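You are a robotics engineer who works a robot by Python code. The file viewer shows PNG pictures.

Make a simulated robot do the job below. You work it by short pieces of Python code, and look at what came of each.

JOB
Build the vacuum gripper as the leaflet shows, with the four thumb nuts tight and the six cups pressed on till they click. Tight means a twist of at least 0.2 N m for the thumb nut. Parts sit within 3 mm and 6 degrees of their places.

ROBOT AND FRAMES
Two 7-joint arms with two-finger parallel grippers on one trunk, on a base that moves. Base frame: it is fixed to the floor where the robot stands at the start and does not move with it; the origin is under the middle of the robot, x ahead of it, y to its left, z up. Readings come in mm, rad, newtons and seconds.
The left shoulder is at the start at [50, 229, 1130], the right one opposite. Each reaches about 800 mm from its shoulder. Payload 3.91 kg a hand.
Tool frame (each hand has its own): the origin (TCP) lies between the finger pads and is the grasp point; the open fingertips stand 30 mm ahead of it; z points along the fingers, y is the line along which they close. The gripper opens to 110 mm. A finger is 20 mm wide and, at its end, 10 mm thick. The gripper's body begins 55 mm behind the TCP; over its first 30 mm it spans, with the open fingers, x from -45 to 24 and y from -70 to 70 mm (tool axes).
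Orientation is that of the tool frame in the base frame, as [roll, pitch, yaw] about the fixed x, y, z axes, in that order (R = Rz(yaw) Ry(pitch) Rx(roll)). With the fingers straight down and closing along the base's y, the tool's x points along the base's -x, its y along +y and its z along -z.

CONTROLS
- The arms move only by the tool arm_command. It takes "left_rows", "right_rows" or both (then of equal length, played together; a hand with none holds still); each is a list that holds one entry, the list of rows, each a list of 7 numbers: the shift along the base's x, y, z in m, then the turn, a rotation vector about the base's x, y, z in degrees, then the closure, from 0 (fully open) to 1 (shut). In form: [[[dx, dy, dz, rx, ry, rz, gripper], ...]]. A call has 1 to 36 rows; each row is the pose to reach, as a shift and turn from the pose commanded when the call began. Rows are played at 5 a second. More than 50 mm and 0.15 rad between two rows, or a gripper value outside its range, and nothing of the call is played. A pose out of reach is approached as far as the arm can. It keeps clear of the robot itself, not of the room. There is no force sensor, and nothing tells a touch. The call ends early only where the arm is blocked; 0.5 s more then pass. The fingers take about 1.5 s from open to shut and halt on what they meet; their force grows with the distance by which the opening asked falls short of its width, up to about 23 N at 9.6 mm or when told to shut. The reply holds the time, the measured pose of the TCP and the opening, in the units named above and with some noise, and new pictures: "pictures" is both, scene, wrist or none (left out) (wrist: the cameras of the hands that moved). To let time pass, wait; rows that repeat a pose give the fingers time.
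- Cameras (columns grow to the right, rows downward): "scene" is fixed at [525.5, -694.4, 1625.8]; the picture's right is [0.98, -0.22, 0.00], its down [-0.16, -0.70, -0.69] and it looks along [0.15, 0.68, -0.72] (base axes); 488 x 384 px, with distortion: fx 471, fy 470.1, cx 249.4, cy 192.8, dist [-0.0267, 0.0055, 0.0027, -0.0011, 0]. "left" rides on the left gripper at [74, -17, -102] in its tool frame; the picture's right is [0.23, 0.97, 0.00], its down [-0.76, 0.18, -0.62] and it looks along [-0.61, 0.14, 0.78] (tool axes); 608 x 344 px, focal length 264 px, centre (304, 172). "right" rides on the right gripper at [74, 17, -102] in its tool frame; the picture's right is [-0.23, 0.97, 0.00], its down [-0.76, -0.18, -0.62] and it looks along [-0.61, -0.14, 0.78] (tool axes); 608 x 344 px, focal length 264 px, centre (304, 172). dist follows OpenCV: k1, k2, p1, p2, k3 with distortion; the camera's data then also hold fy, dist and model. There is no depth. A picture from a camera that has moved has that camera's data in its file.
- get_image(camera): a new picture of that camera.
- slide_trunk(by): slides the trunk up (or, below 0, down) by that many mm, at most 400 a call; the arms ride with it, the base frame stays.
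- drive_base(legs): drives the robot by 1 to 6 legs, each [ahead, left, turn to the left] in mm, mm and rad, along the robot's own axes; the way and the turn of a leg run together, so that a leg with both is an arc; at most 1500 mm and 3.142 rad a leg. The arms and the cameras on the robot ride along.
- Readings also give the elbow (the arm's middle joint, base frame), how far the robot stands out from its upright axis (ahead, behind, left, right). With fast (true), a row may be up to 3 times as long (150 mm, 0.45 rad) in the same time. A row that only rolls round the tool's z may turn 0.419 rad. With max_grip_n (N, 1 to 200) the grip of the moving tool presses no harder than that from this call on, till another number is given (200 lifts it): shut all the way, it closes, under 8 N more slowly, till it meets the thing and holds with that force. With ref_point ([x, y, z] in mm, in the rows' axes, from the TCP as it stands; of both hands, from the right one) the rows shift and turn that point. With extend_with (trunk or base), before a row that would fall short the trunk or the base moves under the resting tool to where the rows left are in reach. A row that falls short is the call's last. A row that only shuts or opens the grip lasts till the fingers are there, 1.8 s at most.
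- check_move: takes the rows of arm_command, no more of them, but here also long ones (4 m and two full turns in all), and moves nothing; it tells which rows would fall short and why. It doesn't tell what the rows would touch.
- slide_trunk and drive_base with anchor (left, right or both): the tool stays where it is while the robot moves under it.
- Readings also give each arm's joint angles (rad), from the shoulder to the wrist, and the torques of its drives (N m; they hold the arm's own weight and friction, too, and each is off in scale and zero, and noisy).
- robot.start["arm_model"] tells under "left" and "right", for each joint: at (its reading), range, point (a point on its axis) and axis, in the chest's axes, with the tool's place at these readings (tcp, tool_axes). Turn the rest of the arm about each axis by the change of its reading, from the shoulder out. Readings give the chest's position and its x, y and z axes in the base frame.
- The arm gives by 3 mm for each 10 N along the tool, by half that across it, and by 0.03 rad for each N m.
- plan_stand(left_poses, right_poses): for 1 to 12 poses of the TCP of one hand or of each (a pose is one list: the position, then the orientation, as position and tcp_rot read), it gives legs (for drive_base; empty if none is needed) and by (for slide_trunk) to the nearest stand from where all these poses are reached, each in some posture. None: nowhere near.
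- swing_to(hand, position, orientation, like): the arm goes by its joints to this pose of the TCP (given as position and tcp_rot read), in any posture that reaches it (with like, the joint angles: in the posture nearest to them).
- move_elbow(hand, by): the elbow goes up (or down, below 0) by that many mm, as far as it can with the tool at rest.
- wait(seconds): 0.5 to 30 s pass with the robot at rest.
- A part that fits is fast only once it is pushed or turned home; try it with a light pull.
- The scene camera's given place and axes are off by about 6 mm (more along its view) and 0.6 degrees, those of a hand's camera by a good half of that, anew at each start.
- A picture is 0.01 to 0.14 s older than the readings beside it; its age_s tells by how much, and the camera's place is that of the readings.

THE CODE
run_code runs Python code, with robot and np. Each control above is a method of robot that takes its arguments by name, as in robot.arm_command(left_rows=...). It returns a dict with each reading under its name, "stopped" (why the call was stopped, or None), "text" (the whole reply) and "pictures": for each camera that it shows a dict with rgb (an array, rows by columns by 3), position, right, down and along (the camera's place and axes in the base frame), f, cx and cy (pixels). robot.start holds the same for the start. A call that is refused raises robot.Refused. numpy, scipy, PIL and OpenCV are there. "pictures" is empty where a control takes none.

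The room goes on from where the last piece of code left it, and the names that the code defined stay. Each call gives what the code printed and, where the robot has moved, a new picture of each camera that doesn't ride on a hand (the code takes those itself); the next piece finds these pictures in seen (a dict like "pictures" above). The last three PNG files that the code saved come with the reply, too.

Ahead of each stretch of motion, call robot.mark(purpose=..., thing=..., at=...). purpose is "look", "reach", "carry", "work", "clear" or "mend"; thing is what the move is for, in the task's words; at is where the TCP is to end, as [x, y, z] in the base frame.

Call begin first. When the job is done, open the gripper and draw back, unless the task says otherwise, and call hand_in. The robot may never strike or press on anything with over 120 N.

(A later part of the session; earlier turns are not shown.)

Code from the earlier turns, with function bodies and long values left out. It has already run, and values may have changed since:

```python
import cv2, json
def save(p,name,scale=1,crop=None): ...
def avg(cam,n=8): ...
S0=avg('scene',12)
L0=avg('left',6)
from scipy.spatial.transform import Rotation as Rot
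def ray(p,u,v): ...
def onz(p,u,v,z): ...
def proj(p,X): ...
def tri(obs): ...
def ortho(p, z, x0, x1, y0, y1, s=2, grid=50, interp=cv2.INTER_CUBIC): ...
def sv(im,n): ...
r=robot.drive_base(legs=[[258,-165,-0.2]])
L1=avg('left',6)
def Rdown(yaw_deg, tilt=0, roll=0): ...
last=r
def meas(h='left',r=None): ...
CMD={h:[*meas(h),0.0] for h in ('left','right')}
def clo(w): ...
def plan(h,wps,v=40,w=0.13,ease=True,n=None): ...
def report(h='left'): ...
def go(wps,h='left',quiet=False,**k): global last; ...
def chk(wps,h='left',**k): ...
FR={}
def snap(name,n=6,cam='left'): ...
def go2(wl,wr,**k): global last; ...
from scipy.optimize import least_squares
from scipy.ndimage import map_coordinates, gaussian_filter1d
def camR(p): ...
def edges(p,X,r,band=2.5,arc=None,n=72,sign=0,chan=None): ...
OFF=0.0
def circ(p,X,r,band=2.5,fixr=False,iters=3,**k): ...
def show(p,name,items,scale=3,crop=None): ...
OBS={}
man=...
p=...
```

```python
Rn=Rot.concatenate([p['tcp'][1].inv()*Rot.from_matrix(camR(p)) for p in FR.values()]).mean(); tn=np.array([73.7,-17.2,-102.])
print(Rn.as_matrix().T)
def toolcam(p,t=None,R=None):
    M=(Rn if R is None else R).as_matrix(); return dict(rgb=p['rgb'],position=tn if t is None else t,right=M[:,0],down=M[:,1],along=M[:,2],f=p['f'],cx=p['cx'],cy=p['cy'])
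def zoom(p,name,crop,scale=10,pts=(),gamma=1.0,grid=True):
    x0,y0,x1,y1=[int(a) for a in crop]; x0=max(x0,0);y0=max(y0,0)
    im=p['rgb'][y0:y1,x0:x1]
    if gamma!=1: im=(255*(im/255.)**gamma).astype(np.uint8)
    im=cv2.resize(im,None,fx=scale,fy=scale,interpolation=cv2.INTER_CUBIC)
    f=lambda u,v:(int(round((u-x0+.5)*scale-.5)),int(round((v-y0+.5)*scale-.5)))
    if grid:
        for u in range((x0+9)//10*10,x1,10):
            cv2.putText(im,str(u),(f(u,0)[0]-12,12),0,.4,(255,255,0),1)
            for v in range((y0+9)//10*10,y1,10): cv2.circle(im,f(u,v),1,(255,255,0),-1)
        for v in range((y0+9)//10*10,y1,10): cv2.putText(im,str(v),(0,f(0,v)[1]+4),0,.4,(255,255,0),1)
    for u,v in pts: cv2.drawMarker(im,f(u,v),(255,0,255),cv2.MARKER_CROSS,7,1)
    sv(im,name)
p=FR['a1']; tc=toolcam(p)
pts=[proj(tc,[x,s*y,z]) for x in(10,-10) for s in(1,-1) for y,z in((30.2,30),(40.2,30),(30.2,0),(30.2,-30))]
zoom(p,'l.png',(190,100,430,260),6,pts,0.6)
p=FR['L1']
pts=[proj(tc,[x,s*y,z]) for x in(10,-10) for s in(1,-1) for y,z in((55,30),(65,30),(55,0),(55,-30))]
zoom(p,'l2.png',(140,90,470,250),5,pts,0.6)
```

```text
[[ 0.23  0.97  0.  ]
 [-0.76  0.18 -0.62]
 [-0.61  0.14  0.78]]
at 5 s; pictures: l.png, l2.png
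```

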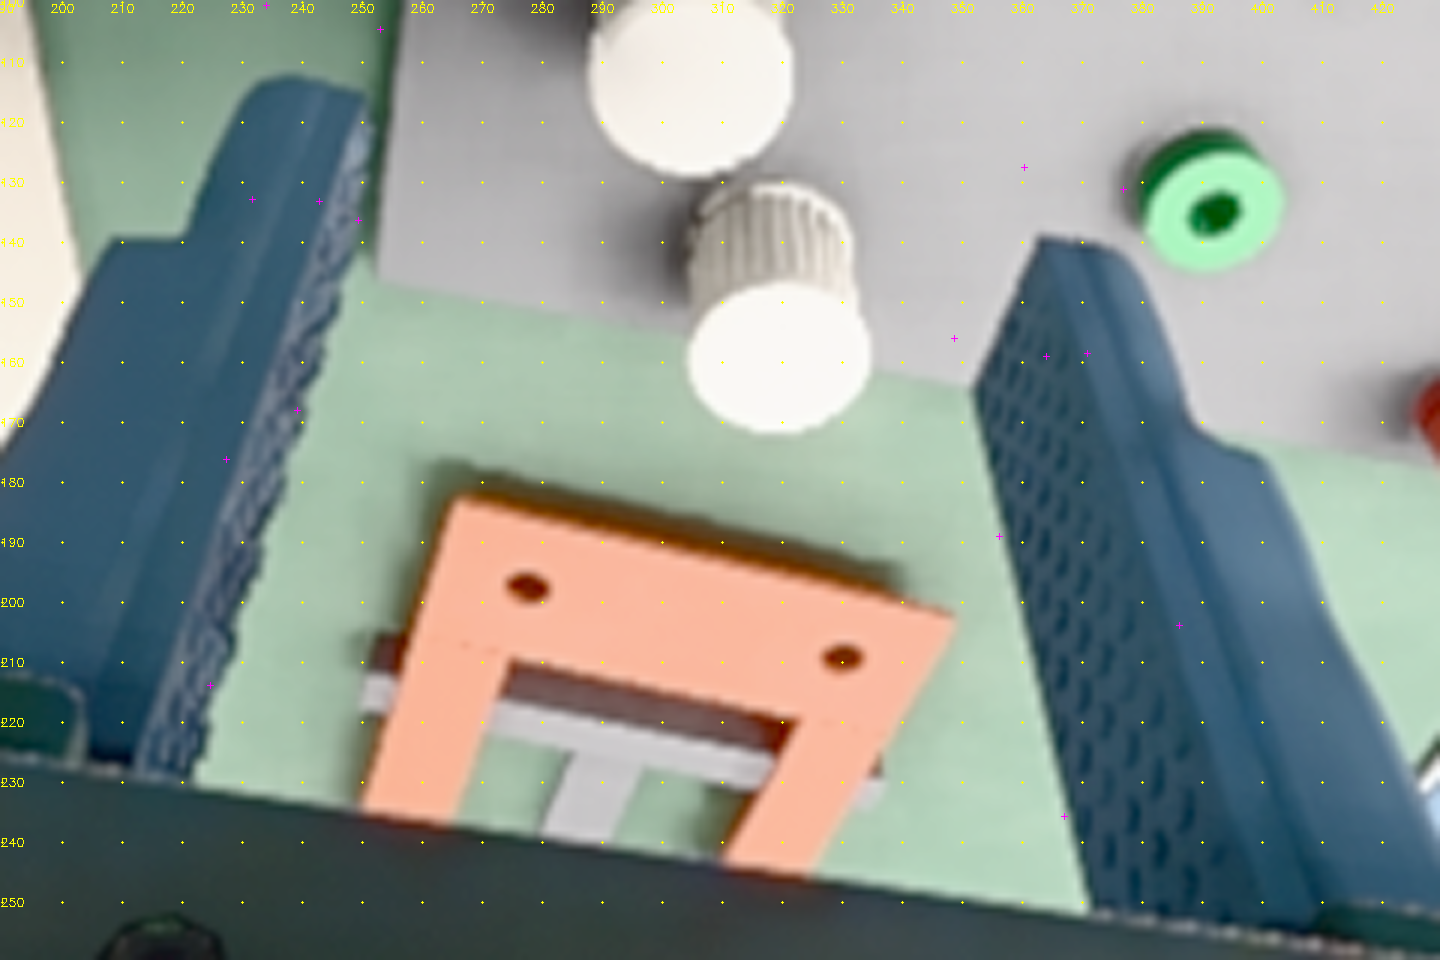

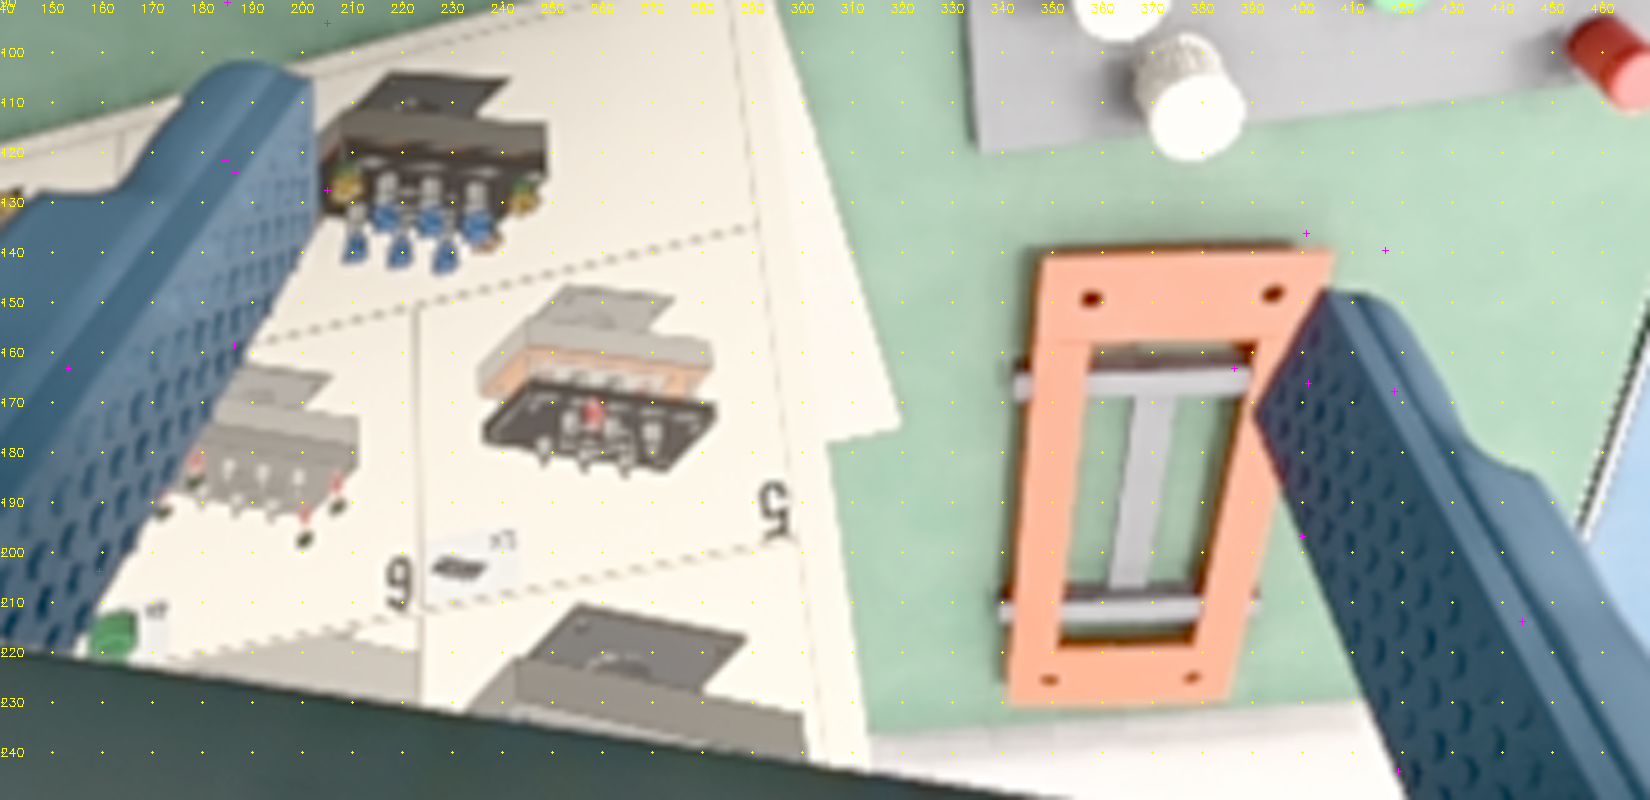

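```python
def blob(p,u,v,rad=4,dark=True):
    g=p['rgb'].astype(float).sum(2)
    for it in range(4):
        yy,xx=np.mgrid[int(round(v))-rad-2:int(round(v))+rad+3,int(round(u))-rad-2:int(round(u))+rad+3]
        s=g[yy,xx]; d=np.hypot(xx-u,yy-v); bg=np.median(s[(d>rad)&(d<rad+1.5)])
        w=((bg-s) if dark else (s-bg))*(d<=rad); w=np.clip(w/w.max()-0.2,0,0.6)
        u=(w*xx).sum()/w.sum(); v=(w*yy).sum()/w.sum()
    return np.array([u,v])
OBS['L1','gh1']=(blob(L1,357.8,149.4,3),.3);OBS['L1','gh2']=(blob(L1,394,148.3,3),.3)
OBS['L1','gh3']=(blob(L1,349.5,225.5,2),.4);OBS['L1','gh4']=(blob(L1,378,225,2),.4)
OBS['a1','gh1']=(blob(FR['a1'],277.7,197.5,5),.3);OBS['a1','gh2']=(blob(FR['a1'],330,209.2,5),.3)
px=lambda x,y,c,s:np.array([c[0]+(x+.5)/s-.5,c[1]+(y+.5)/s-.5])
OBS['L0','g4']=(px(564,628,(100,80),5),.5)
OBS['L0','v1']=(px(718,632,(100,80),5),.5);OBS['L0','v2']=(px(712,729,(100,80),5),.5)
OBS['L0','tc1']=(px(778,690,(100,80),5),1.)
OBS['L1','tc2']=(px(80,602,(320,0),5),.6);OBS['a1','tc2']=(np.array([252.5,146]),.6)
OBS['L1','p1']=(px(171,329,(320,0),5),.5);OBS['a1','p1']=(px(194,345,(260,0),5),.5)
OBS['L1','p2']=(px(352,305,(320,0),5),.5);OBS['a1','p2']=(px(495,413,(260,0),5),.5)
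OBS['L1','p3']=(px(539,282,(320,0),5),.5);OBS['a1','p3']=(px(777,476,(260,0),5),.5)
OBS['L1','p4']=(px(732,258,(320,0),5),.5);OBS['a1','p4']=(px(1045,537,(260,0),5),.5)
OBS['L0','sB']=(np.array([37.5,203.]),1.5); OBS['L1','sB']=(px(1090,225,(40,0),5),.6)
del OBS['L0','sB']
HE=np.zeros(6); PT={}; DP={}; PRI=[]
def prior(p):
    # fused tool pose from the TCP reading and the camera's stated place
    t1,R1_=p['tcp']; R2=Rot.from_matrix(camR(p))*Rn.inv(); R=Rot.concatenate([R1_,R2]).mean()
    t2=p['position']-R.apply(tn); return (t1+t2)/2,R
def toolpose(k,d=None):
    t,R=FR[k].setdefault('prior',None) or prior(FR[k]); FR[k]['prior']=(t,R)
    d=DP.get(k,np.zeros(6)) if d is None else d
    return t+d[:3],Rot.from_rotvec(d[3:]/1000)*R
def camat(t,R,he=None,rgb=None):
    he=HE if he is None else he
    M=(R*Rot.from_rotvec(he[3:]/1000)*Rn).as_matrix()
    return dict(rgb=rgb,position=t+R.apply(tn+he[:3]),right=M[:,0],down=M[:,1],along=M[:,2],f=263.6,cx=304.,cy=172.)
def C(k): return camat(*toolpose(k),rgb=FR[k]['rgb'])
def TC(k): return camat(np.zeros(3),Rot.identity(),rgb=FR[k]['rgb'])
def BA(verbose=True,extra=None,he_sig=(2.5,2.5,2.5,5,5,5)):
    global HE
    cnt={}
    for (k,n) in OBS: cnt.setdefault(n,[]).append(k)
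    names=[n for n in cnt if len(cnt[n])>1]; frames=sorted({k for (k,n) in OBS if n in names})
    for n in names:
        if n not in PT: PT[n]=tri([(C(k),*OBS[k,n][0]) for k in cnt[n]])[0]
    x0=np.concatenate([HE]+[DP.get(k,np.zeros(6)) for k in frames]+[PT[n] for n in names])
    byf={k:[(names.index(n),OBS[k,n]) for (kk,n) in OBS if kk==k and n in names] for k in frames}
    arr={k:(np.array([a[0] for a in byf[k]]),np.array([a[1][0] for a in byf[k]]),np.array([a[1][1] for a in byf[k]])) for k in frames}
    nf=len(frames)
    def f(x,det=False):
        he=x[:6]; P_=x[6+6*nf:].reshape(-1,3); res=[he/np.array(he_sig)]; D={}
        for i,k in enumerate(frames):
            d=x[6+6*i:12+6*i]; c=camat(*toolpose(k,d),he=he); idx,uv,sg=arr[k]
            e=proj(c,P_[idx])-uv; D[k]=e
            e=(e/sg[:,None]).ravel(); e=np.sign(e)*np.sqrt(2*4*(np.sqrt(1+e*e/4)-1))
            res+= [d/np.array([.5,.5,.5,1.2,1.2,1.2]),e]
        pt=dict(zip(names,P_))
        for fn in PRI: res.append(np.atleast_1d(fn(pt,he)))
        return D if det else np.concatenate(res)
    s=least_squares(f,x0,x_scale=1.0)
    HE=s.x[:6]; cov=np.linalg.inv(s.jac.T@s.jac); sd=np.sqrt(np.diag(cov))
    for i,k in enumerate(frames): DP[k]=s.x[6+6*i:12+6*i]
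    for i,n in enumerate(names): PT[n]=s.x[6+6*nf+3*i:][:3]
    print('HE',HE,'sd',sd[:6],'cost',round(2*s.cost,1),'dof',len(s.fun)-len(x0))
    D=f(s.x,True)
    for k in frames:
        bad=[(names[a[0]],e.round(1)) for a,e in zip(byf[k],D[k]) if np.abs(e).max()>3*a[1][1]]
        if verbose or bad: print(k,DP[k],'rms',np.sqrt((D[k]**2).mean()).round(2),bad)
    if verbose:
        for i,n in enumerate(names): print(n,PT[n],sd[6+6*nf+3*i:][:3],len(cnt[n]))
def same_z(ns,s=0.15):
    def fn(pt,he):
        z=np.array([pt[n][2] for n in ns if n in pt]); return (z-z.mean())/s if len(z) else np.zeros(1)
    return fn
PRI=[same_z(['n1','n2','n3','n4']),same_z(['g1','g2','g3','g4']),same_z(['f1','f2']),same_z(['v1','v2']),same_z(['p1','p2','p3','p4']),same_z(['gh1','gh2','gh3','gh4'],.3)]
BA()
```

```text
HE [ 1.72 -0.56 -0.01 -0.73 -2.73 -1.26] sd [1.95 2.03 2.5  3.1  2.8  2.32] cost 7.7 dof 41
L0 [ 0.05 -0.04  0.12 -0.2  -0.34  0.04] rms 0.16 []
L1 [-0.08  0.22  0.08  0.37 -0.02  0.04] rms 0.11 []
a1 [ 0.02 -0.18 -0.2  -0.12  0.07 -0.  ] rms 0.06 []
n1 [641.53 197.67 826.47] [2.1  2.11 2.69] 2
n2 [695.83 190.57 826.43] [2.13 2.1  2.7 ] 3
n3 [712.65 121.22 826.43] [2.11 2.03 2.7 ] 3
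g4 [763.86 160.71 821.88] [2.24 2.23 3.01] 3
n4 [696.71  42.06 826.45] [2.07 1.94 2.7 ] 2
f1 [762.04  74.3  844.98] [2.6  2.1  4.12] 2
f2 [798.2  102.04 844.98] [3.   2.29 4.12] 2
v1 [727.45 224.1  845.38] [2.15 2.22 2.79] 3
v2 [783.7  226.99 845.41] [2.24 2.24 2.79] 3
gh1 [878.1   87.16 820.49] [3.12 2.16 3.49] 2
gh2 [874.37 149.12 820.49] [3.18 2.36 3.49] 2
tc2 [827.48  44.71 812.67] [4.4  2.12 6.39] 2
p1 [740.35  60.71 817.47] [2.3  2.03 4.12] 2
p2 [732.8  110.21 817.47] [2.28 2.26 4.12] 2
p3 [725.27 159.77 817.47] [2.27 2.63 4.12] 2
p4 [717.78 209.95 817.47] [2.27 3.07 4.12] 2
at 5 s; pictures: none, as the robot has not moved
```

```python
FING=[((1,1),60.4,(362.8,139)),((-1,1),60.4,(352,165)),((1,-1),60.4,(250.7,115)),((1,1),110,(403.7,147.5)),((-1,1),110,(390.5,172.5)),((1,-1),110,(202.3,105.5))]
def fing(pt,he,ret=False):
    c=camat(np.zeros(3),Rot.identity(),he=he)
    def f(a): return np.concatenate([(proj(c,[sx*a[0],sy*(w/2+a[1]),a[2]])-uv)/0.7 for (sx,sy),w,uv in FING]+[[(a[0]-9.5)/1,(a[1]-1)/1,(a[2]-30)/ZS]])
    a=np.array([9.5,1,30.])
    for i in range(2):
        r0=f(a); J=np.stack([(f(a+1e-3*e)-r0)/1e-3 for e in np.eye(3)],1); a=a-np.linalg.lstsq(J,r0,rcond=None)[0]
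    return (a,f(a)) if ret else f(a)
PRI.append(fing)
for ZS in (10,1.5):
    BA(ZS<2); print(fing(None,HE,True))
```

```text
HE [ 3.26 -1.11  0.35  0.4  -2.84 -0.97] sd [0.88 0.44 2.43 2.63 2.47 1.99] cost 10.5 dof 56
(array([ 9.28,  0.96, 24.49]), array([ 0.37, -0.06, -0.34, -0.19,  0.21,  0.66,  0.49,  0.06, -0.53, -0.3 , -0.3 , -0.36, -0.22, -0.04, -0.55]))
HE [ 3.77 -1.16  3.62  0.92 -2.58 -0.93] sd [0.84 0.44 1.57 2.62 2.47 1.99] cost 13.6 dof 56
L0 [ 0.07  0.    0.1  -0.11 -0.33  0.12] rms 0.15 []
L1 [ 0.06  0.06  0.08  0.12 -0.24 -0.07] rms 0.11 []
a1 [-0.13 -0.06 -0.18 -0.02  0.19  0.03] rms 0.06 []
n1 [639.5  196.41 822.89] [0.97 0.91 1.82] 2
n2 [693.73 189.31 822.85] [0.96 0.89 1.83] 3
n3 [710.53 120.05 822.86] [0.94 0.71 1.83] 3
g4 [761.66 159.44 818.36] [1.12 1.07 2.24] 3
n4 [694.58  40.98 822.87] [0.93 0.61 1.83] 2
f1 [759.76  73.15 841.7 ] [1.68 0.89 3.64] 2
f2 [795.83 100.81 841.7 ] [2.16 1.26 3.64] 2
v1 [725.33 222.84 841.69] [0.98 1.04 1.91] 3
v2 [781.52 225.7  841.72] [1.09 1.08 1.91] 3
gh1 [875.67  85.93 817.15] [2.2  1.   2.89] 2
gh2 [871.89 147.74 817.14] [2.2  1.45 2.9 ] 2
tc2 [825.11  43.55 809.42] [3.85 0.92 6.08] 2
p1 [738.23  59.6  813.85] [1.33 0.78 3.6 ] 2
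p2 [730.68 109.08 813.84] [1.28 1.24 3.6 ] 2
p3 [723.15 158.57 813.84] [1.23 1.81 3.6 ] 2
p4 [715.66 208.65 813.84] [1.2  2.41 3.6 ] 2
(array([ 9.33,  1.26, 28.7 ]), array([ 0.54, -0.03, -0.16, -0.2 , -0.03,  0.56,  0.26,  0.02, -0.72, -0.37, -0.02, -0.36, -0.17,  0.26, -0.87]))
at 5 s; pictures: none, as the robot has not moved
```

```python
def resync(k):
    t,R=toolpose(k); print('true-cmd',t-FR[k]['cmd'][0],np.degrees((R*FR[k]['cmd'][1].inv()).as_rotvec()))
resync('a1')
robot.mark(purpose='reach',thing='filter',at=[759,73.5,861])
go([([758.5,74,890],Rdown(8),44),([758.5,74,861.5],)],v=25)
p=snap('a2'); resync('a2')
show(C('a2'),'l.png',[(PT['f1'],13),(PT['f2'],13),(PT['g4'],10),(PT['v2'],9)],2.5)
t,R=toolpose('a2'); print(R.inv().apply(PT['f1']-t))
```

```text
true-cmd [ 1.54 -1.17 -0.65] [ 0.09  0.23 -0.13]
left t 6.8 pos [759.7  73.5 860.8] err [ 1.2 -0.5 -0.7] rot err(deg) [ 0.12  0.25 -0.17] w 44.6 stopped None
   q [ 1.35  1.15 -1.54  1.7   1.46 -1.42  0.9 ] tau [10.72  2.5   5.78  1.77 -0.1   0.19 -0.09] elbow [532.3, 261.5, 1100.1] chest z 1128.5
true-cmd [ 1.29 -0.2  -0.88] [ 0.13  0.26 -0.1 ]
[ 0.04 -0.7  18.92]
at 7 s; pictures: scene, l.png
```

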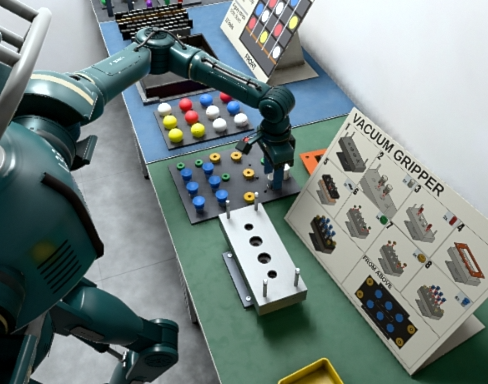

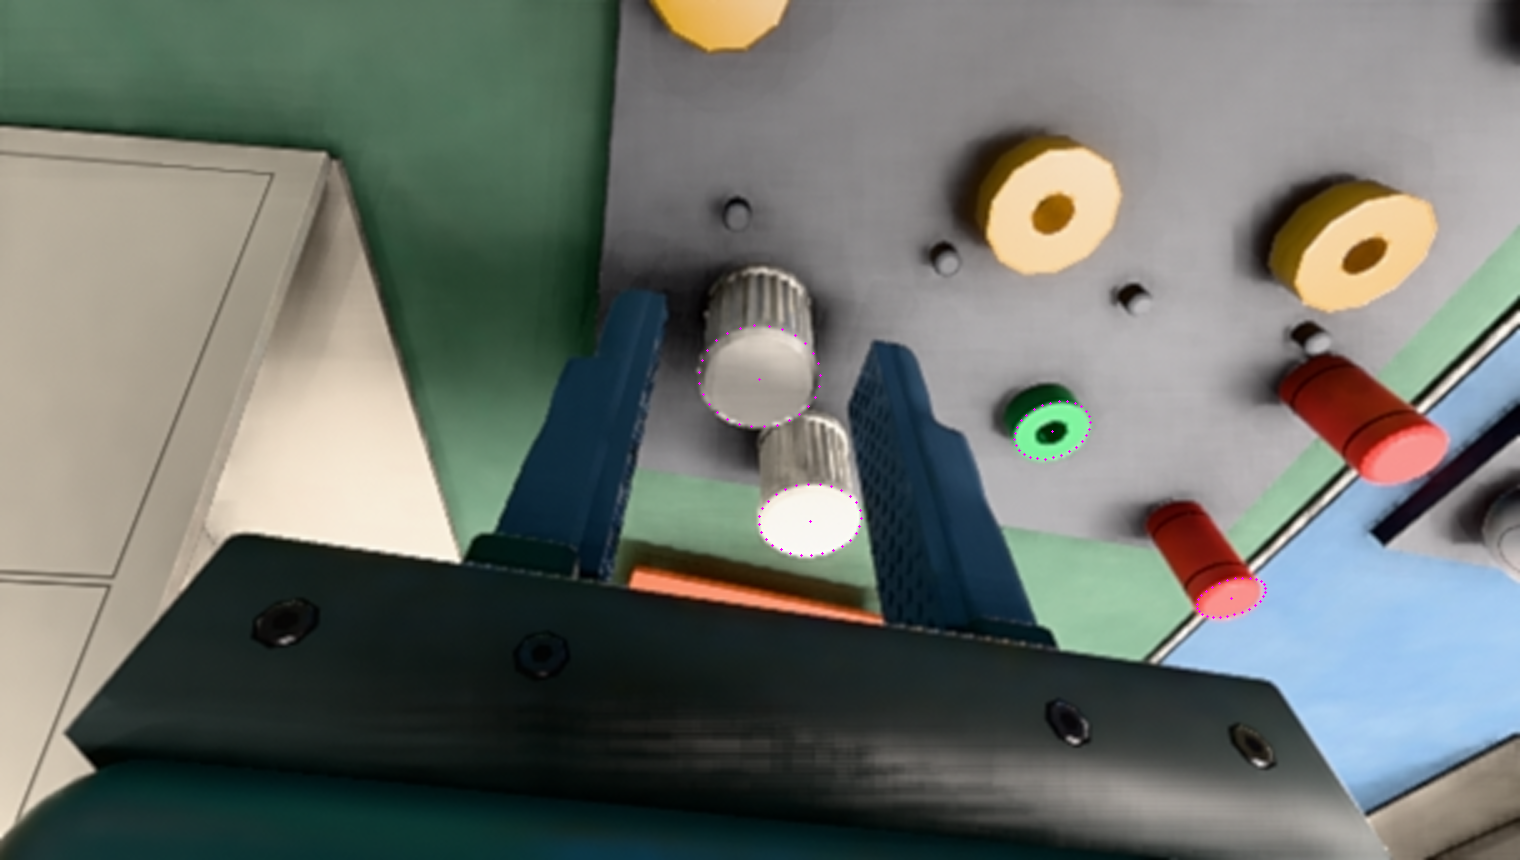

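```python
RAD=dict(n1=13.5,n2=13.5,n3=13.5,n4=13.5,g1=10.2,g2=10.2,g3=10.2,g4=10.2,f1=13,f2=13,v1=9.2,v2=9.2)
def auto(k,names,band=2.,sig=.3,show_=True,**kw):
    c=C(k); out={}
    for n in names:
        f=circ(c,PT[n],RAD[n],band=band,**kw)
        if f is None: print(n,'not seen'); continue
        ok=f['mad']<.25 and abs(f['r']-RAD[n])<.7 and f['n']>35
        if show_: print(n,'d',(f['X']-PT[n])[:2],'r',round(f['r'],2),'mad',round(f['mad'],2),f['n'],'' if ok else 'REJECTED')
        if ok: OBS[k,n]=(f['uv'],sig); out[n]=f
    return out
auto('a2',['f1','f2','n2','n3','g4','v1','v2'])
OBS['a2','p1']=(px(736,217,(0,0),2.5),.7);OBS['a2','p2']=(px(945,264,(0,0),2.5),.7);OBS['a2','p3']=(px(1139,302,(0,0),2.5),.7)
BA()
for zt in (883,886):
  for n,(u,v,r_) in dict(h4=(330,103,10),h3=(512,76,14),h2=(716,50,14),h1=(906,20,10)).items():
    c=circ(C('L1'),onz(C('L1'),*px(u,v,(40,0),5),zt),r_,band=3); print(zt,n,c['X'],round(c['r'],2),round(c['mad'],2),c['n'])
for n,uv in dict(n1=(215,157),n2=(236.3,155.5),n3=(248.4,173.2),n4=(249.2,196.8),g4=(264.4,160.6),f1=(272.6,176.6),f2=(284,166.6),v1=(245.2,139.8),v2=(266,136.3)).items(): print(n,proj(S0,PT[n])-uv)
```

```text
f1 d [ 0.37 -0.18] r 13.0 mad 0.1 72 
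f2 d [ 0.35 -0.01] r 13.2 mad 0.13 72 
n2 d [0.24 0.12] r 13.36 mad 0.1 72 
n3 d [0.32 0.07] r 13.31 mad 0.1 72 
g4 d [0.46 0.2 ] r 10.11 mad 0.15 72 
v1 d [ 0.49 -0.08] r 9.29 mad 0.21 72 
v2 d [ 0.64 -0.4 ] r 9.1 mad 0.19 72 
HE [ 3.86 -1.11  3.66  1.13 -3.25 -0.7 ] sd [0.81 0.37 1.56 2.18 1.99 1.9 ] cost 18.3 dof 76
L0 [ 0.08 -0.02  0.1  -0.15 -0.32  0.15] rms 0.16 []
L1 [ 0.07  0.07  0.1   0.19 -0.2  -0.26] rms 0.12 []
a1 [-0.03 -0.13 -0.14 -0.08  0.27 -0.26] rms 0.11 []
a2 [-0.12  0.07 -0.07  0.05 -0.18  0.42] rms 0.17 []
n1 [639.75 196.21 823.1 ] [0.85 0.75 1.71] 2
n2 [693.85 189.12 823.08] [0.83 0.73 1.72] 4
n3 [710.67 119.96 823.09] [0.82 0.55 1.72] 4
g4 [761.65 159.14 818.94] [0.96 0.87 1.92] 4
n4 [694.7   40.92 823.1 ] [0.83 0.49 1.72] 2
f1 [759.9   73.03 841.79] [1.01 0.53 1.97] 3
f2 [795.95 100.78 841.79] [1.19 0.67 1.97] 3
v1 [725.66 222.92 841.52] [0.86 0.83 1.73] 4
v2 [782.   225.68 841.53] [0.94 0.86 1.73] 4
gh1 [875.83  85.79 817.28] [2.09 0.85 2.78] 2
gh2 [872.07 147.6  817.28] [2.08 1.3  2.78] 2
tc2 [825.27  43.43 809.52] [3.8  0.8  6.02] 2
p1 [738.43  59.5  813.67] [1.04 0.57 2.47] 3
p2 [731.07 109.05 813.67] [1.   0.88 2.47] 3
p3 [723.17 158.55 813.67] [0.97 1.29 2.46] 3
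p4 [715.93 208.72 813.67] [0.99 1.54 2.46] 2
883 h4 [ 679.23 -217.02  883.  ] 9.03 0.12 72
883 h3 [ 673.73 -177.69  883.  ] 12.84 0.14 60
883 h2 [ 667.64 -134.32  883.  ] 12.82 0.05 48
883 h1 [662.13 -95.08 883.  ] 8.82 0.07 42
886 h4 [ 678.72 -215.05  886.  ] 8.95 0.11 72
886 h3 [ 673.28 -176.09  886.  ] 12.71 0.14 60
886 h2 [ 667.25 -133.14  886.  ] 12.69 0.05 48
886 h1 [661.79 -94.27 886.  ] 8.73 0.06 42
n1 [1.99 0.65]
n2 [2.08 0.87]
n3 [2.37 0.47]
n4 [2.33 0.73]
g4 [2.57 0.8 ]
f1 [2.72 1.63]
f2 [2.75 1.59]
v1 [2.47 0.96]
v2 [2.56 0.78]
at 7 s; pictures: none, as the robot has not moved
```

```python
def grip(w,h='left',**k):
    global last
    last=robot.arm_command(**{h+'_rows':[[[0,0,0,0,0,0,clo(w)]]]},**k); CMD[h][2]=clo(w)
    if last['stopped']: print('STOPPED',last['text'])
    report(h)
grip(0)
snap('a3')
robot.mark(purpose='carry',thing='filter',at=[667,-134,915])
go([([758.5,74,900],None,None,25),([735,30,985],),([690,-70,998],),([648,-128,990],)])
p=snap('a4'); save(p,'l.png',2.5); save(FR['a3'],'l2.png',2.5)
```

```text
left t 7.6 pos [759.5  73.7 860.8] err [ 1.  -0.3 -0.7] rot err(deg) [ 0.12  0.25 -0.06] w 24.5 stopped None
   q [ 1.35  1.15 -1.54  1.7   1.46 -1.42  0.9 ] tau [10.73  1.88  6.19  1.6   0.    0.17 -0.09] elbow [532.3, 261.5, 1100.1] chest z 1128.5
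left t 10.3 pos [ 647.1 -129.2  990.5] err [-0.9 -1.2  0.5] rot err(deg) [ 0.12  0.25 -0.17] w 24.5 stopped None
   q [ 1.6   0.75 -1.43  2.05  1.67 -1.71  1.66] tau [12.27  0.64  5.68  0.34  0.09  0.25 -0.13] elbow [613.0, 163.4, 1138.8] chest z 1128.4
at 10 s; pictures: scene, l.png, l2.png
```

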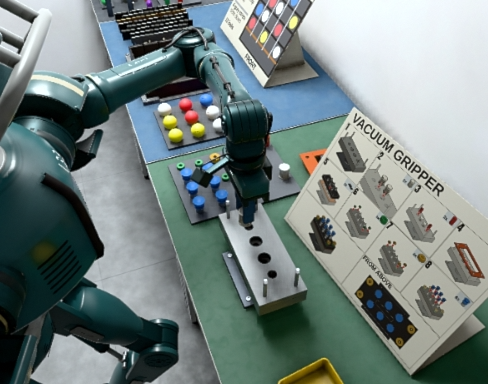

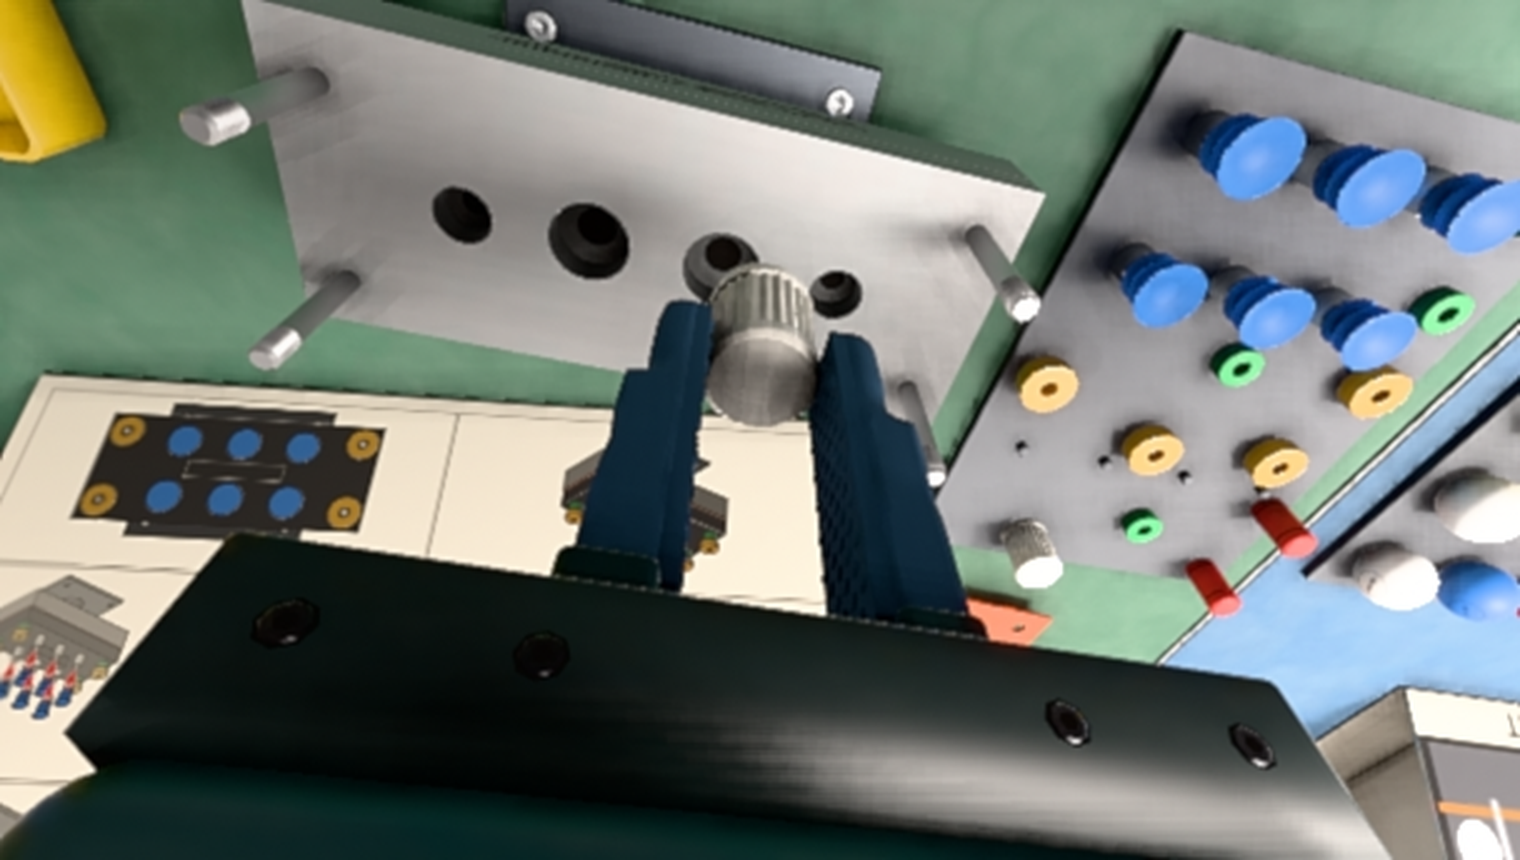

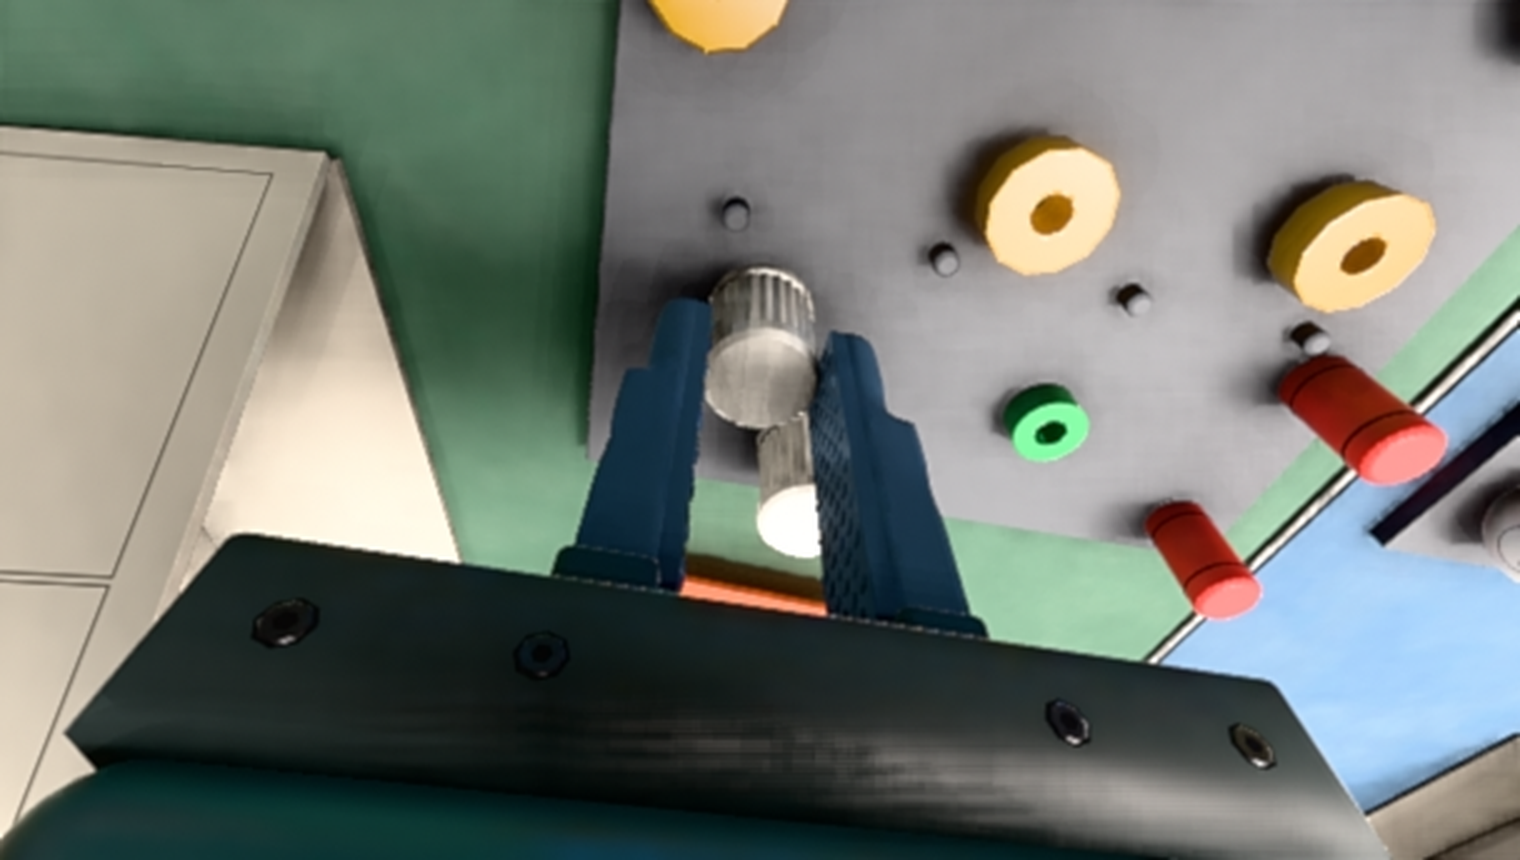

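```python
for n,(u,v,r_) in dict(h4=(330,103,9),h3=(512,76,13),h2=(716,50,13),h1=(906,20,9)).items():
    c=circ(C('L1'),onz(C('L1'),*px(u,v,(40,0),5),883),r_,band=3); OBS['L1',n]=(c['uv'],.3 if n=='h4' else .4); PT[n]=c['X']; RAD[n]=r_
c4=C('a4')
for n,(u,v),arc in [('h4',(462,213),None),('h3',(589,240),None),('h2',(721,266),(130,360)),('h1',(836,294),(-50,230))]:
    c=circ(c4,onz(c4,u/2.5,v/2.5,883),RAD[n],band=2.5,arc=arc); print(n,c['X'],c['r'],c['mad']); OBS['a4',n]=(c['uv'],.3)
for n,(u,v,z) in dict(g3=(1240,369,819),g2=(1448,314,819)).items():
    c=circ(c4,onz(c4,u/2.5,v/2.5,z),10.2,band=2.5); print(n,c['X'],c['r'],c['mad']); OBS['a4',n]=(c['uv'],.3); PT[n]=c['X']
auto('a4',['n2','n3','n4','g4','f2','v1'])
PRI.append(same_z(['h1','h2','h3','h4'],.1))
BA()
zoom(FR['a4'],'l.png',(60,0,230,160),8,gamma=.8);zoom(FR['a4'],'l2.png',(260,50,430,205),8,gamma=.8);zoom(L1,'l3.png',(40,0,300,90),6)
```

```text
h4 [ 678.92 -218.48  883.  ] 8.925830357023342 0.04947826156011245
h3 [ 673.28 -179.28  883.  ] 12.803898932314906 0.05852613576950283
h2 [ 667.03 -136.16  883.  ] 12.852341788122969 0.057604070478143754
h1 [661.55 -96.75 883.  ] 8.840503290391725 0.055552337452872094
g3 [653.72 123.38 819.  ] 10.11450051037643 0.20308647690381276
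g2 [597.15 188.96 819.  ] 10.304346666649481 0.1896038323341892
n2 d [ 0.57 -0.3 ] r 13.77 mad 0.18 72 
n3 d [ 0.41 -0.41] r 13.83 mad 0.16 72 
n4 d [ 1.02 -0.51] r 13.73 mad 0.13 72 
g4 d [ 0.73 -0.24] r 10.38 mad 0.14 72 
f2 d [ 0.52 -0.67] r 13.55 mad 0.13 72 
v1 d [ 0.41 -0.22] r 9.16 mad 0.11 72 
HE [ 3.77 -1.15  3.74  0.97 -3.21 -1.1 ] sd [0.78 0.33 1.55 1.76 1.76 1.59] cost 24.1 dof 98
L0 [-0.05 -0.09  0.11 -0.3  -0.3  -0.01] rms 0.2 []
L1 [ 0.14  0.01  0.14  0.1  -0.42 -0.33] rms 0.11 []
a1 [ 0.12 -0.2  -0.1  -0.13  0.22 -0.02] rms 0.12 []
a2 [-0.02  0.01 -0.07  0.11 -0.23  0.38] rms 0.18 []
a4 [-0.2   0.26 -0.09  0.15  0.33  0.07] rms 0.1 []
g2 [596.95 189.07 819.21] [0.85 0.75 1.67] 2
n1 [639.87 196.19 822.96] [0.83 0.69 1.65] 2
n2 [694.01 189.14 822.94] [0.81 0.66 1.65] 5
n3 [710.85 119.95 822.94] [0.78 0.52 1.65] 5
g4 [761.68 158.92 819.18] [0.86 0.64 1.68] 5
n4 [695.03  40.82 822.96] [0.78 0.46 1.65] 3
f1 [760.28  73.07 841.39] [0.87 0.49 1.77] 3
f2 [796.41 100.89 841.38] [0.97 0.59 1.76] 4
v1 [725.8  222.95 841.42] [0.83 0.77 1.68] 5
v2 [782.17 225.73 841.43] [0.9  0.79 1.69] 4
gh1 [876.06  85.83 817.21] [2.04 0.81 2.74] 2
gh2 [872.27 147.65 817.21] [2.03 1.26 2.74] 2
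tc2 [825.47  43.44 809.5 ] [3.78 0.77 6.01] 2
p1 [738.66  59.47 813.53] [1.   0.55 2.42] 3
p2 [731.28 109.03 813.53] [0.96 0.86 2.42] 3
p3 [723.36 158.55 813.53] [0.94 1.26 2.42] 3
p4 [716.09 208.74 813.53] [0.96 1.5  2.42] 2
h4 [ 680.04 -218.89  880.22] [0.92 0.68 1.79] 2
h3 [ 674.4  -179.21  880.21] [0.89 0.58 1.79] 2
h2 [ 668.13 -135.52  880.21] [0.86 0.5  1.79] 2
h1 [662.55 -95.7  880.22] [0.83 0.48 1.79] 2
at 10 s; pictures: l.png, l2.png, l3.png
```

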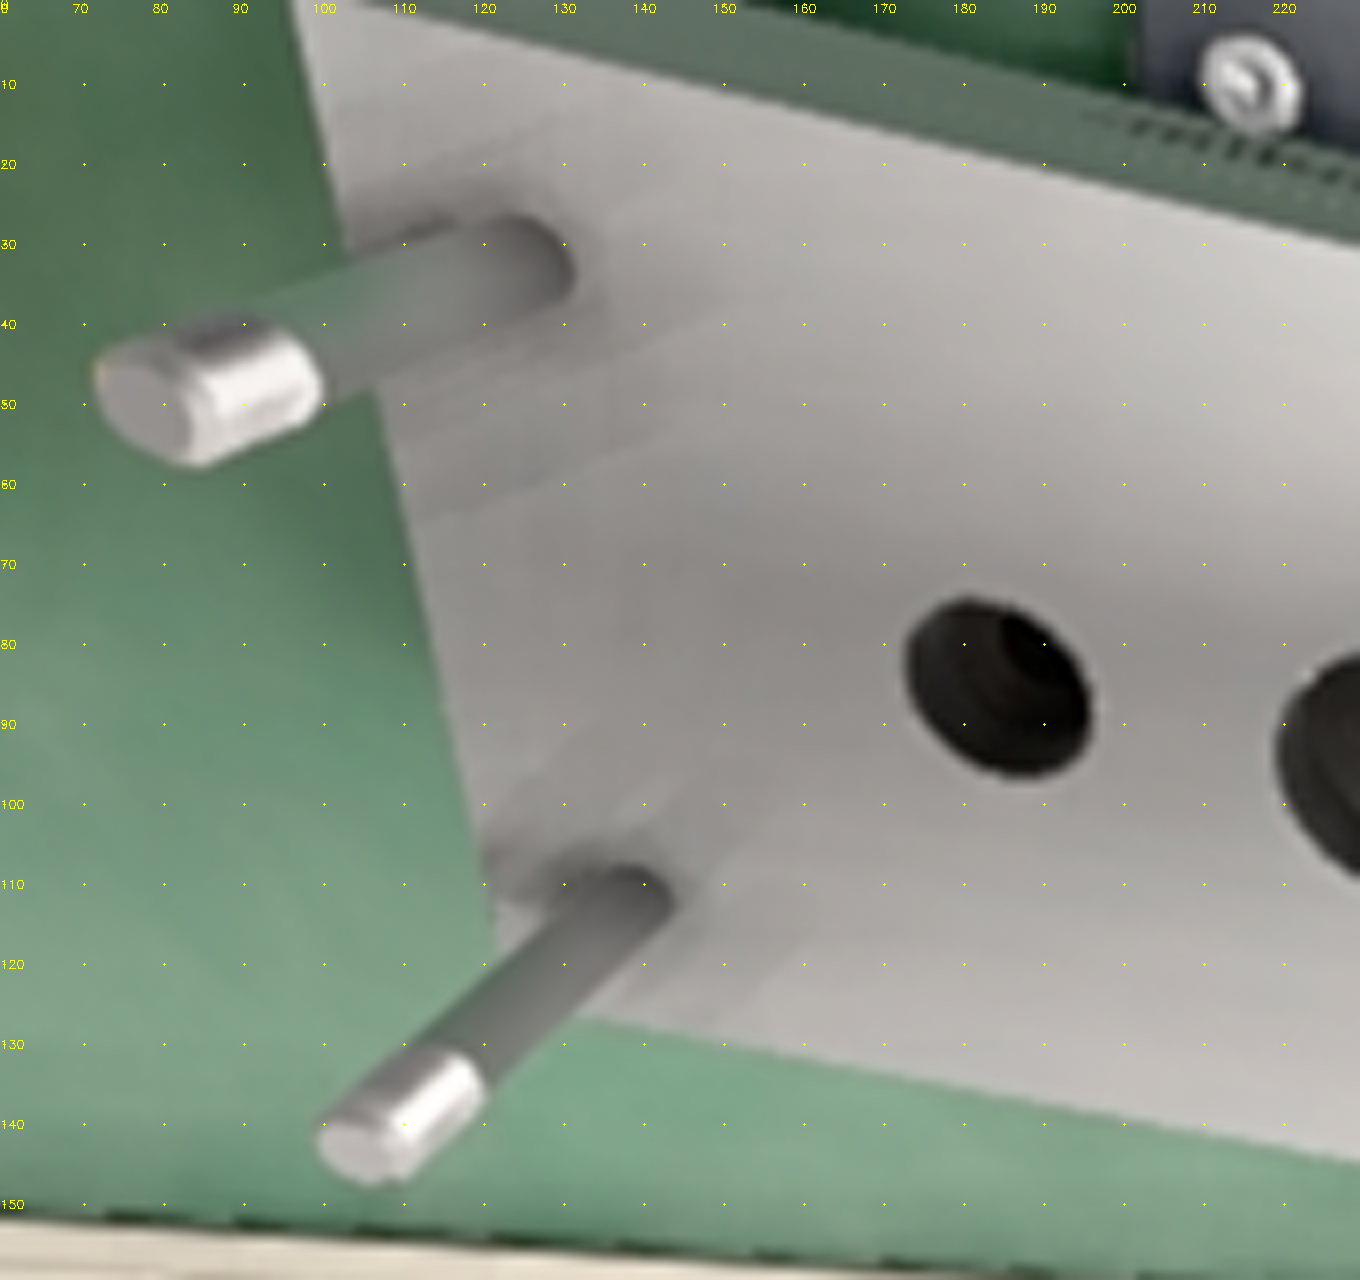

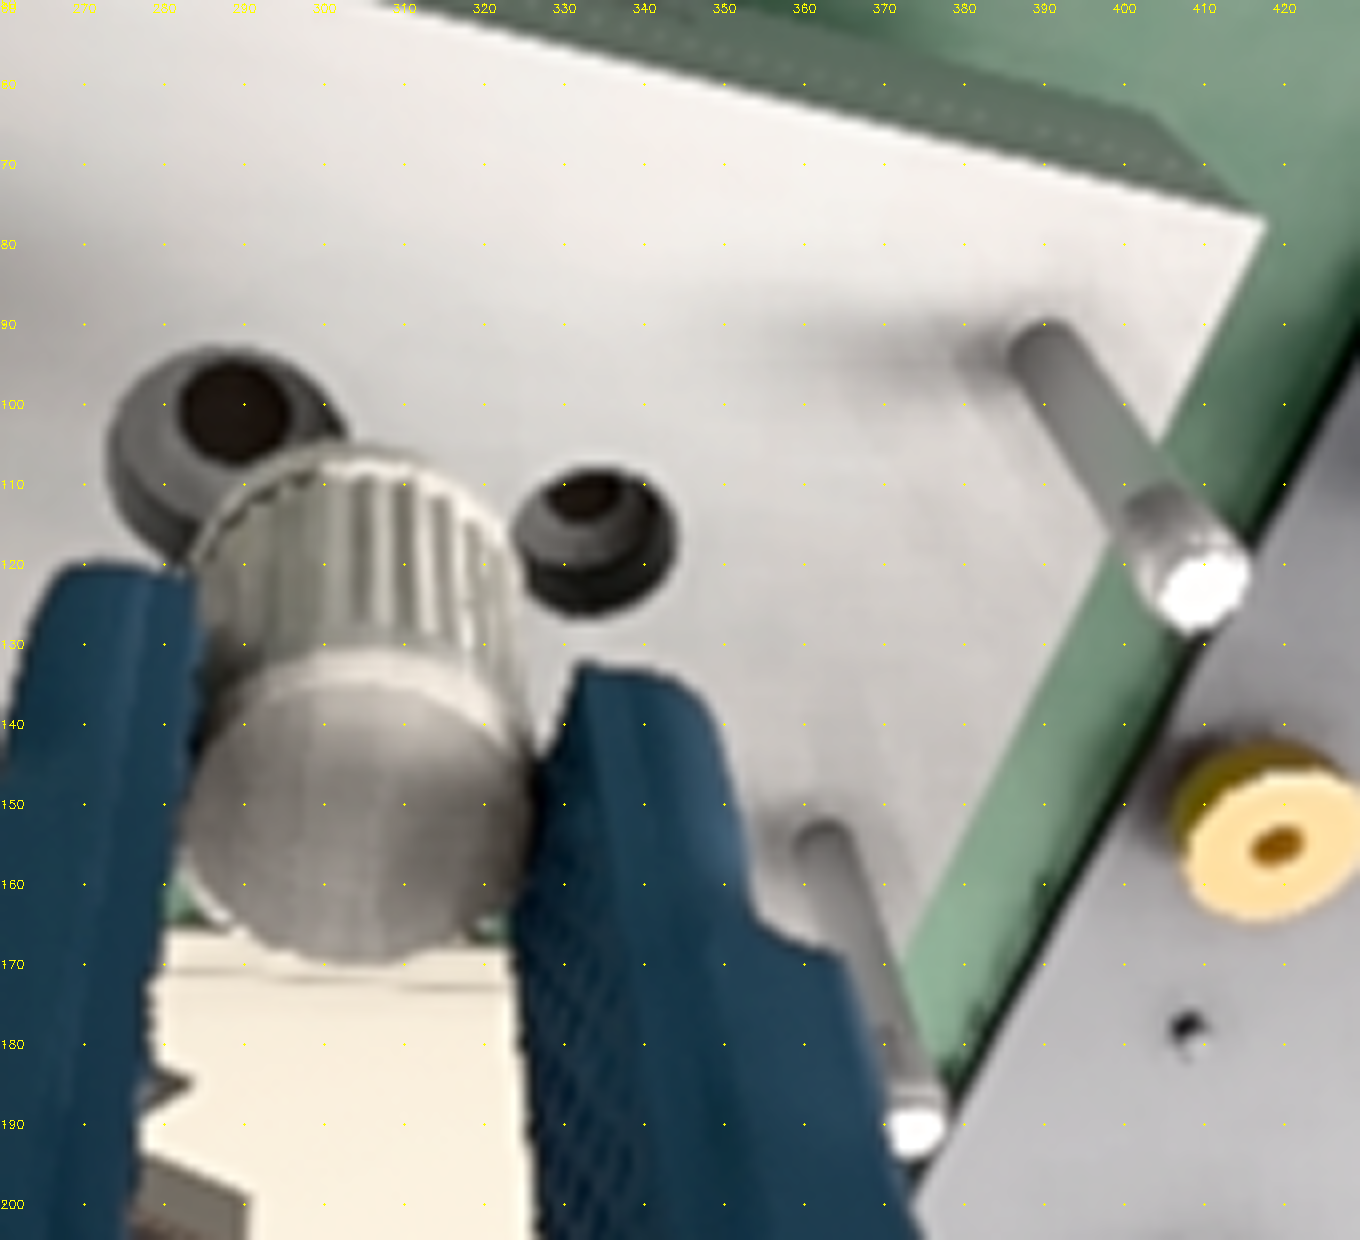

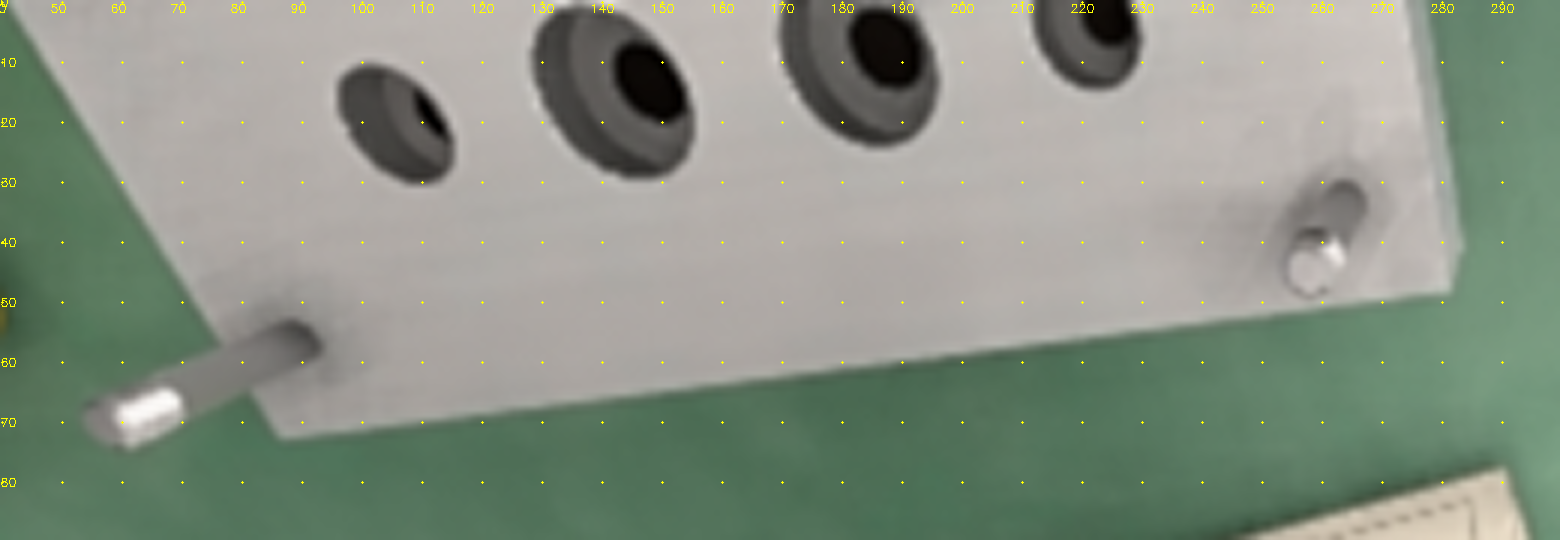

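```python
c4=C('a4'); c1=C('L1')
BC=np.mean([PT[n] for n in('h1','h2','h3','h4')],0); d=PT['h1']-PT['h4']; BY=np.degrees(np.arctan2(-d[0],d[1])); print(BC,BY)
def toB(X): return Rot.from_euler('z',-BY,degrees=True).apply(np.array(X)-BC)
def fromB(x): return BC+Rot.from_euler('z',BY,degrees=True).apply(x)
def hz(p,u,v,X):  # height at which the ray passes the vertical through X, and the miss
    o,d=ray(p,u,v); t=((X[:2]-o[:2])@d[:2])/(d[:2]@d[:2]); Y=o+t*d; return round(Y[2],2),round(np.linalg.norm(Y[:2]-X[:2]),2)
print('seat floor',hz(c4,289,100.8,PT['h2']),hz(c1,148,13,PT['h3']),hz(c4,332.3,110.3,PT['h1']))
print('corners',toB(onz(c4,417.8,77,880.2)),toB(onz(c1,281.7,48.3,880.2)),toB(onz(c1,86,73,880.2)))
print('stud base',[toB(onz(c4,u,v,880.2)) for u,v in[(125.5,32),(138.5,112),(389.8,93.5),(362,155)]])
print('tips tri',tri([(c4,104.8,143.3),(c1,56.5,70)]),tri([(c4,374,190.5),(c1,257.7,44.5)]))
for z in (923,925,927): print(z,[toB(onz(c4,u,v,z)) for u,v in[(77.7,50.3),(104.8,143.3),(409.7,123.3),(374,190.5)]])
t,R=toolpose('a2'); print('filter in tool before closing',R.inv().apply(PT['f1']-t))
for k in('a3','a4'):
    f=circ(TC(k),[0,0,19.3],12.5,band=2); print(k,f['X'],f['r'],f['mad'])
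tc=TC('a4')
for zb in (48,50,52):
    f=circ(tc,[0,0,zb],12.4,band=2,arc=(-80,50),fixr=True); print(zb,f['X'],f['mad'])
show(tc,'l.png',[([0,0,19.3],12.5),([0,0,50],12.5,(0,255,0))],10,(260,90,350,180))
```

```text
[ 671.28 -157.33  880.22] 8.082853544042383
seat floor (np.float64(865.55), np.float64(0.13)) (np.float64(866.1), np.float64(0.29)) (np.float64(865.59), np.float64(0.02))
corners [-48.32 116.2   -0.02] [ 48.1  116.47  -0.02] [  48.15 -116.72   -0.02]
stud base [array([ -30.74, -100.9 ,   -0.02]), array([  32.19, -101.42,   -0.02]), array([-30.99, 100.44,  -0.02]), array([ 31.56, 100.19,  -0.02])]
tips tri (array([ 715.08, -251.3 ,  932.25]), [array([-0.1,  0. ]), array([ 0., -0.])]) (array([687.41, -53.44, 931.41]), [array([ 0., -0.]), array([-0.,  0.])])
923 [array([ -27.75, -106.39,   42.78]), array([  37.64, -105.81,   42.78]), array([-27.64, 105.08,  42.78]), array([ 37.42, 105.28,  42.78])]
925 [array([ -28.58, -104.95,   44.78]), array([  36.02, -104.37,   44.78]), array([-28.47, 103.96,  44.78]), array([ 35.8 , 104.16,  44.78])]
927 [array([ -29.42, -103.5 ,   46.78]), array([  34.39, -102.93,   46.78]), array([-29.31, 102.85,  46.78]), array([ 34.17, 103.04,  46.78])]
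filter in tool before closing [-0.47 -0.86 19.16]
a3 [-0.8  -0.88 19.3 ] 12.635121107812985 0.2610611513398977
a4 [-0.24  0.16 19.3 ] 12.730575252361007 0.29715711861592836
48 [-1.37 -1.53 48.  ] 0.27684596122981675
50 [-2.11 -1.07 50.  ] 0.37670088931501233
52 [-1.82 -2.37 52.  ] 0.33081803152101036
at 10 s; pictures: l.png
```

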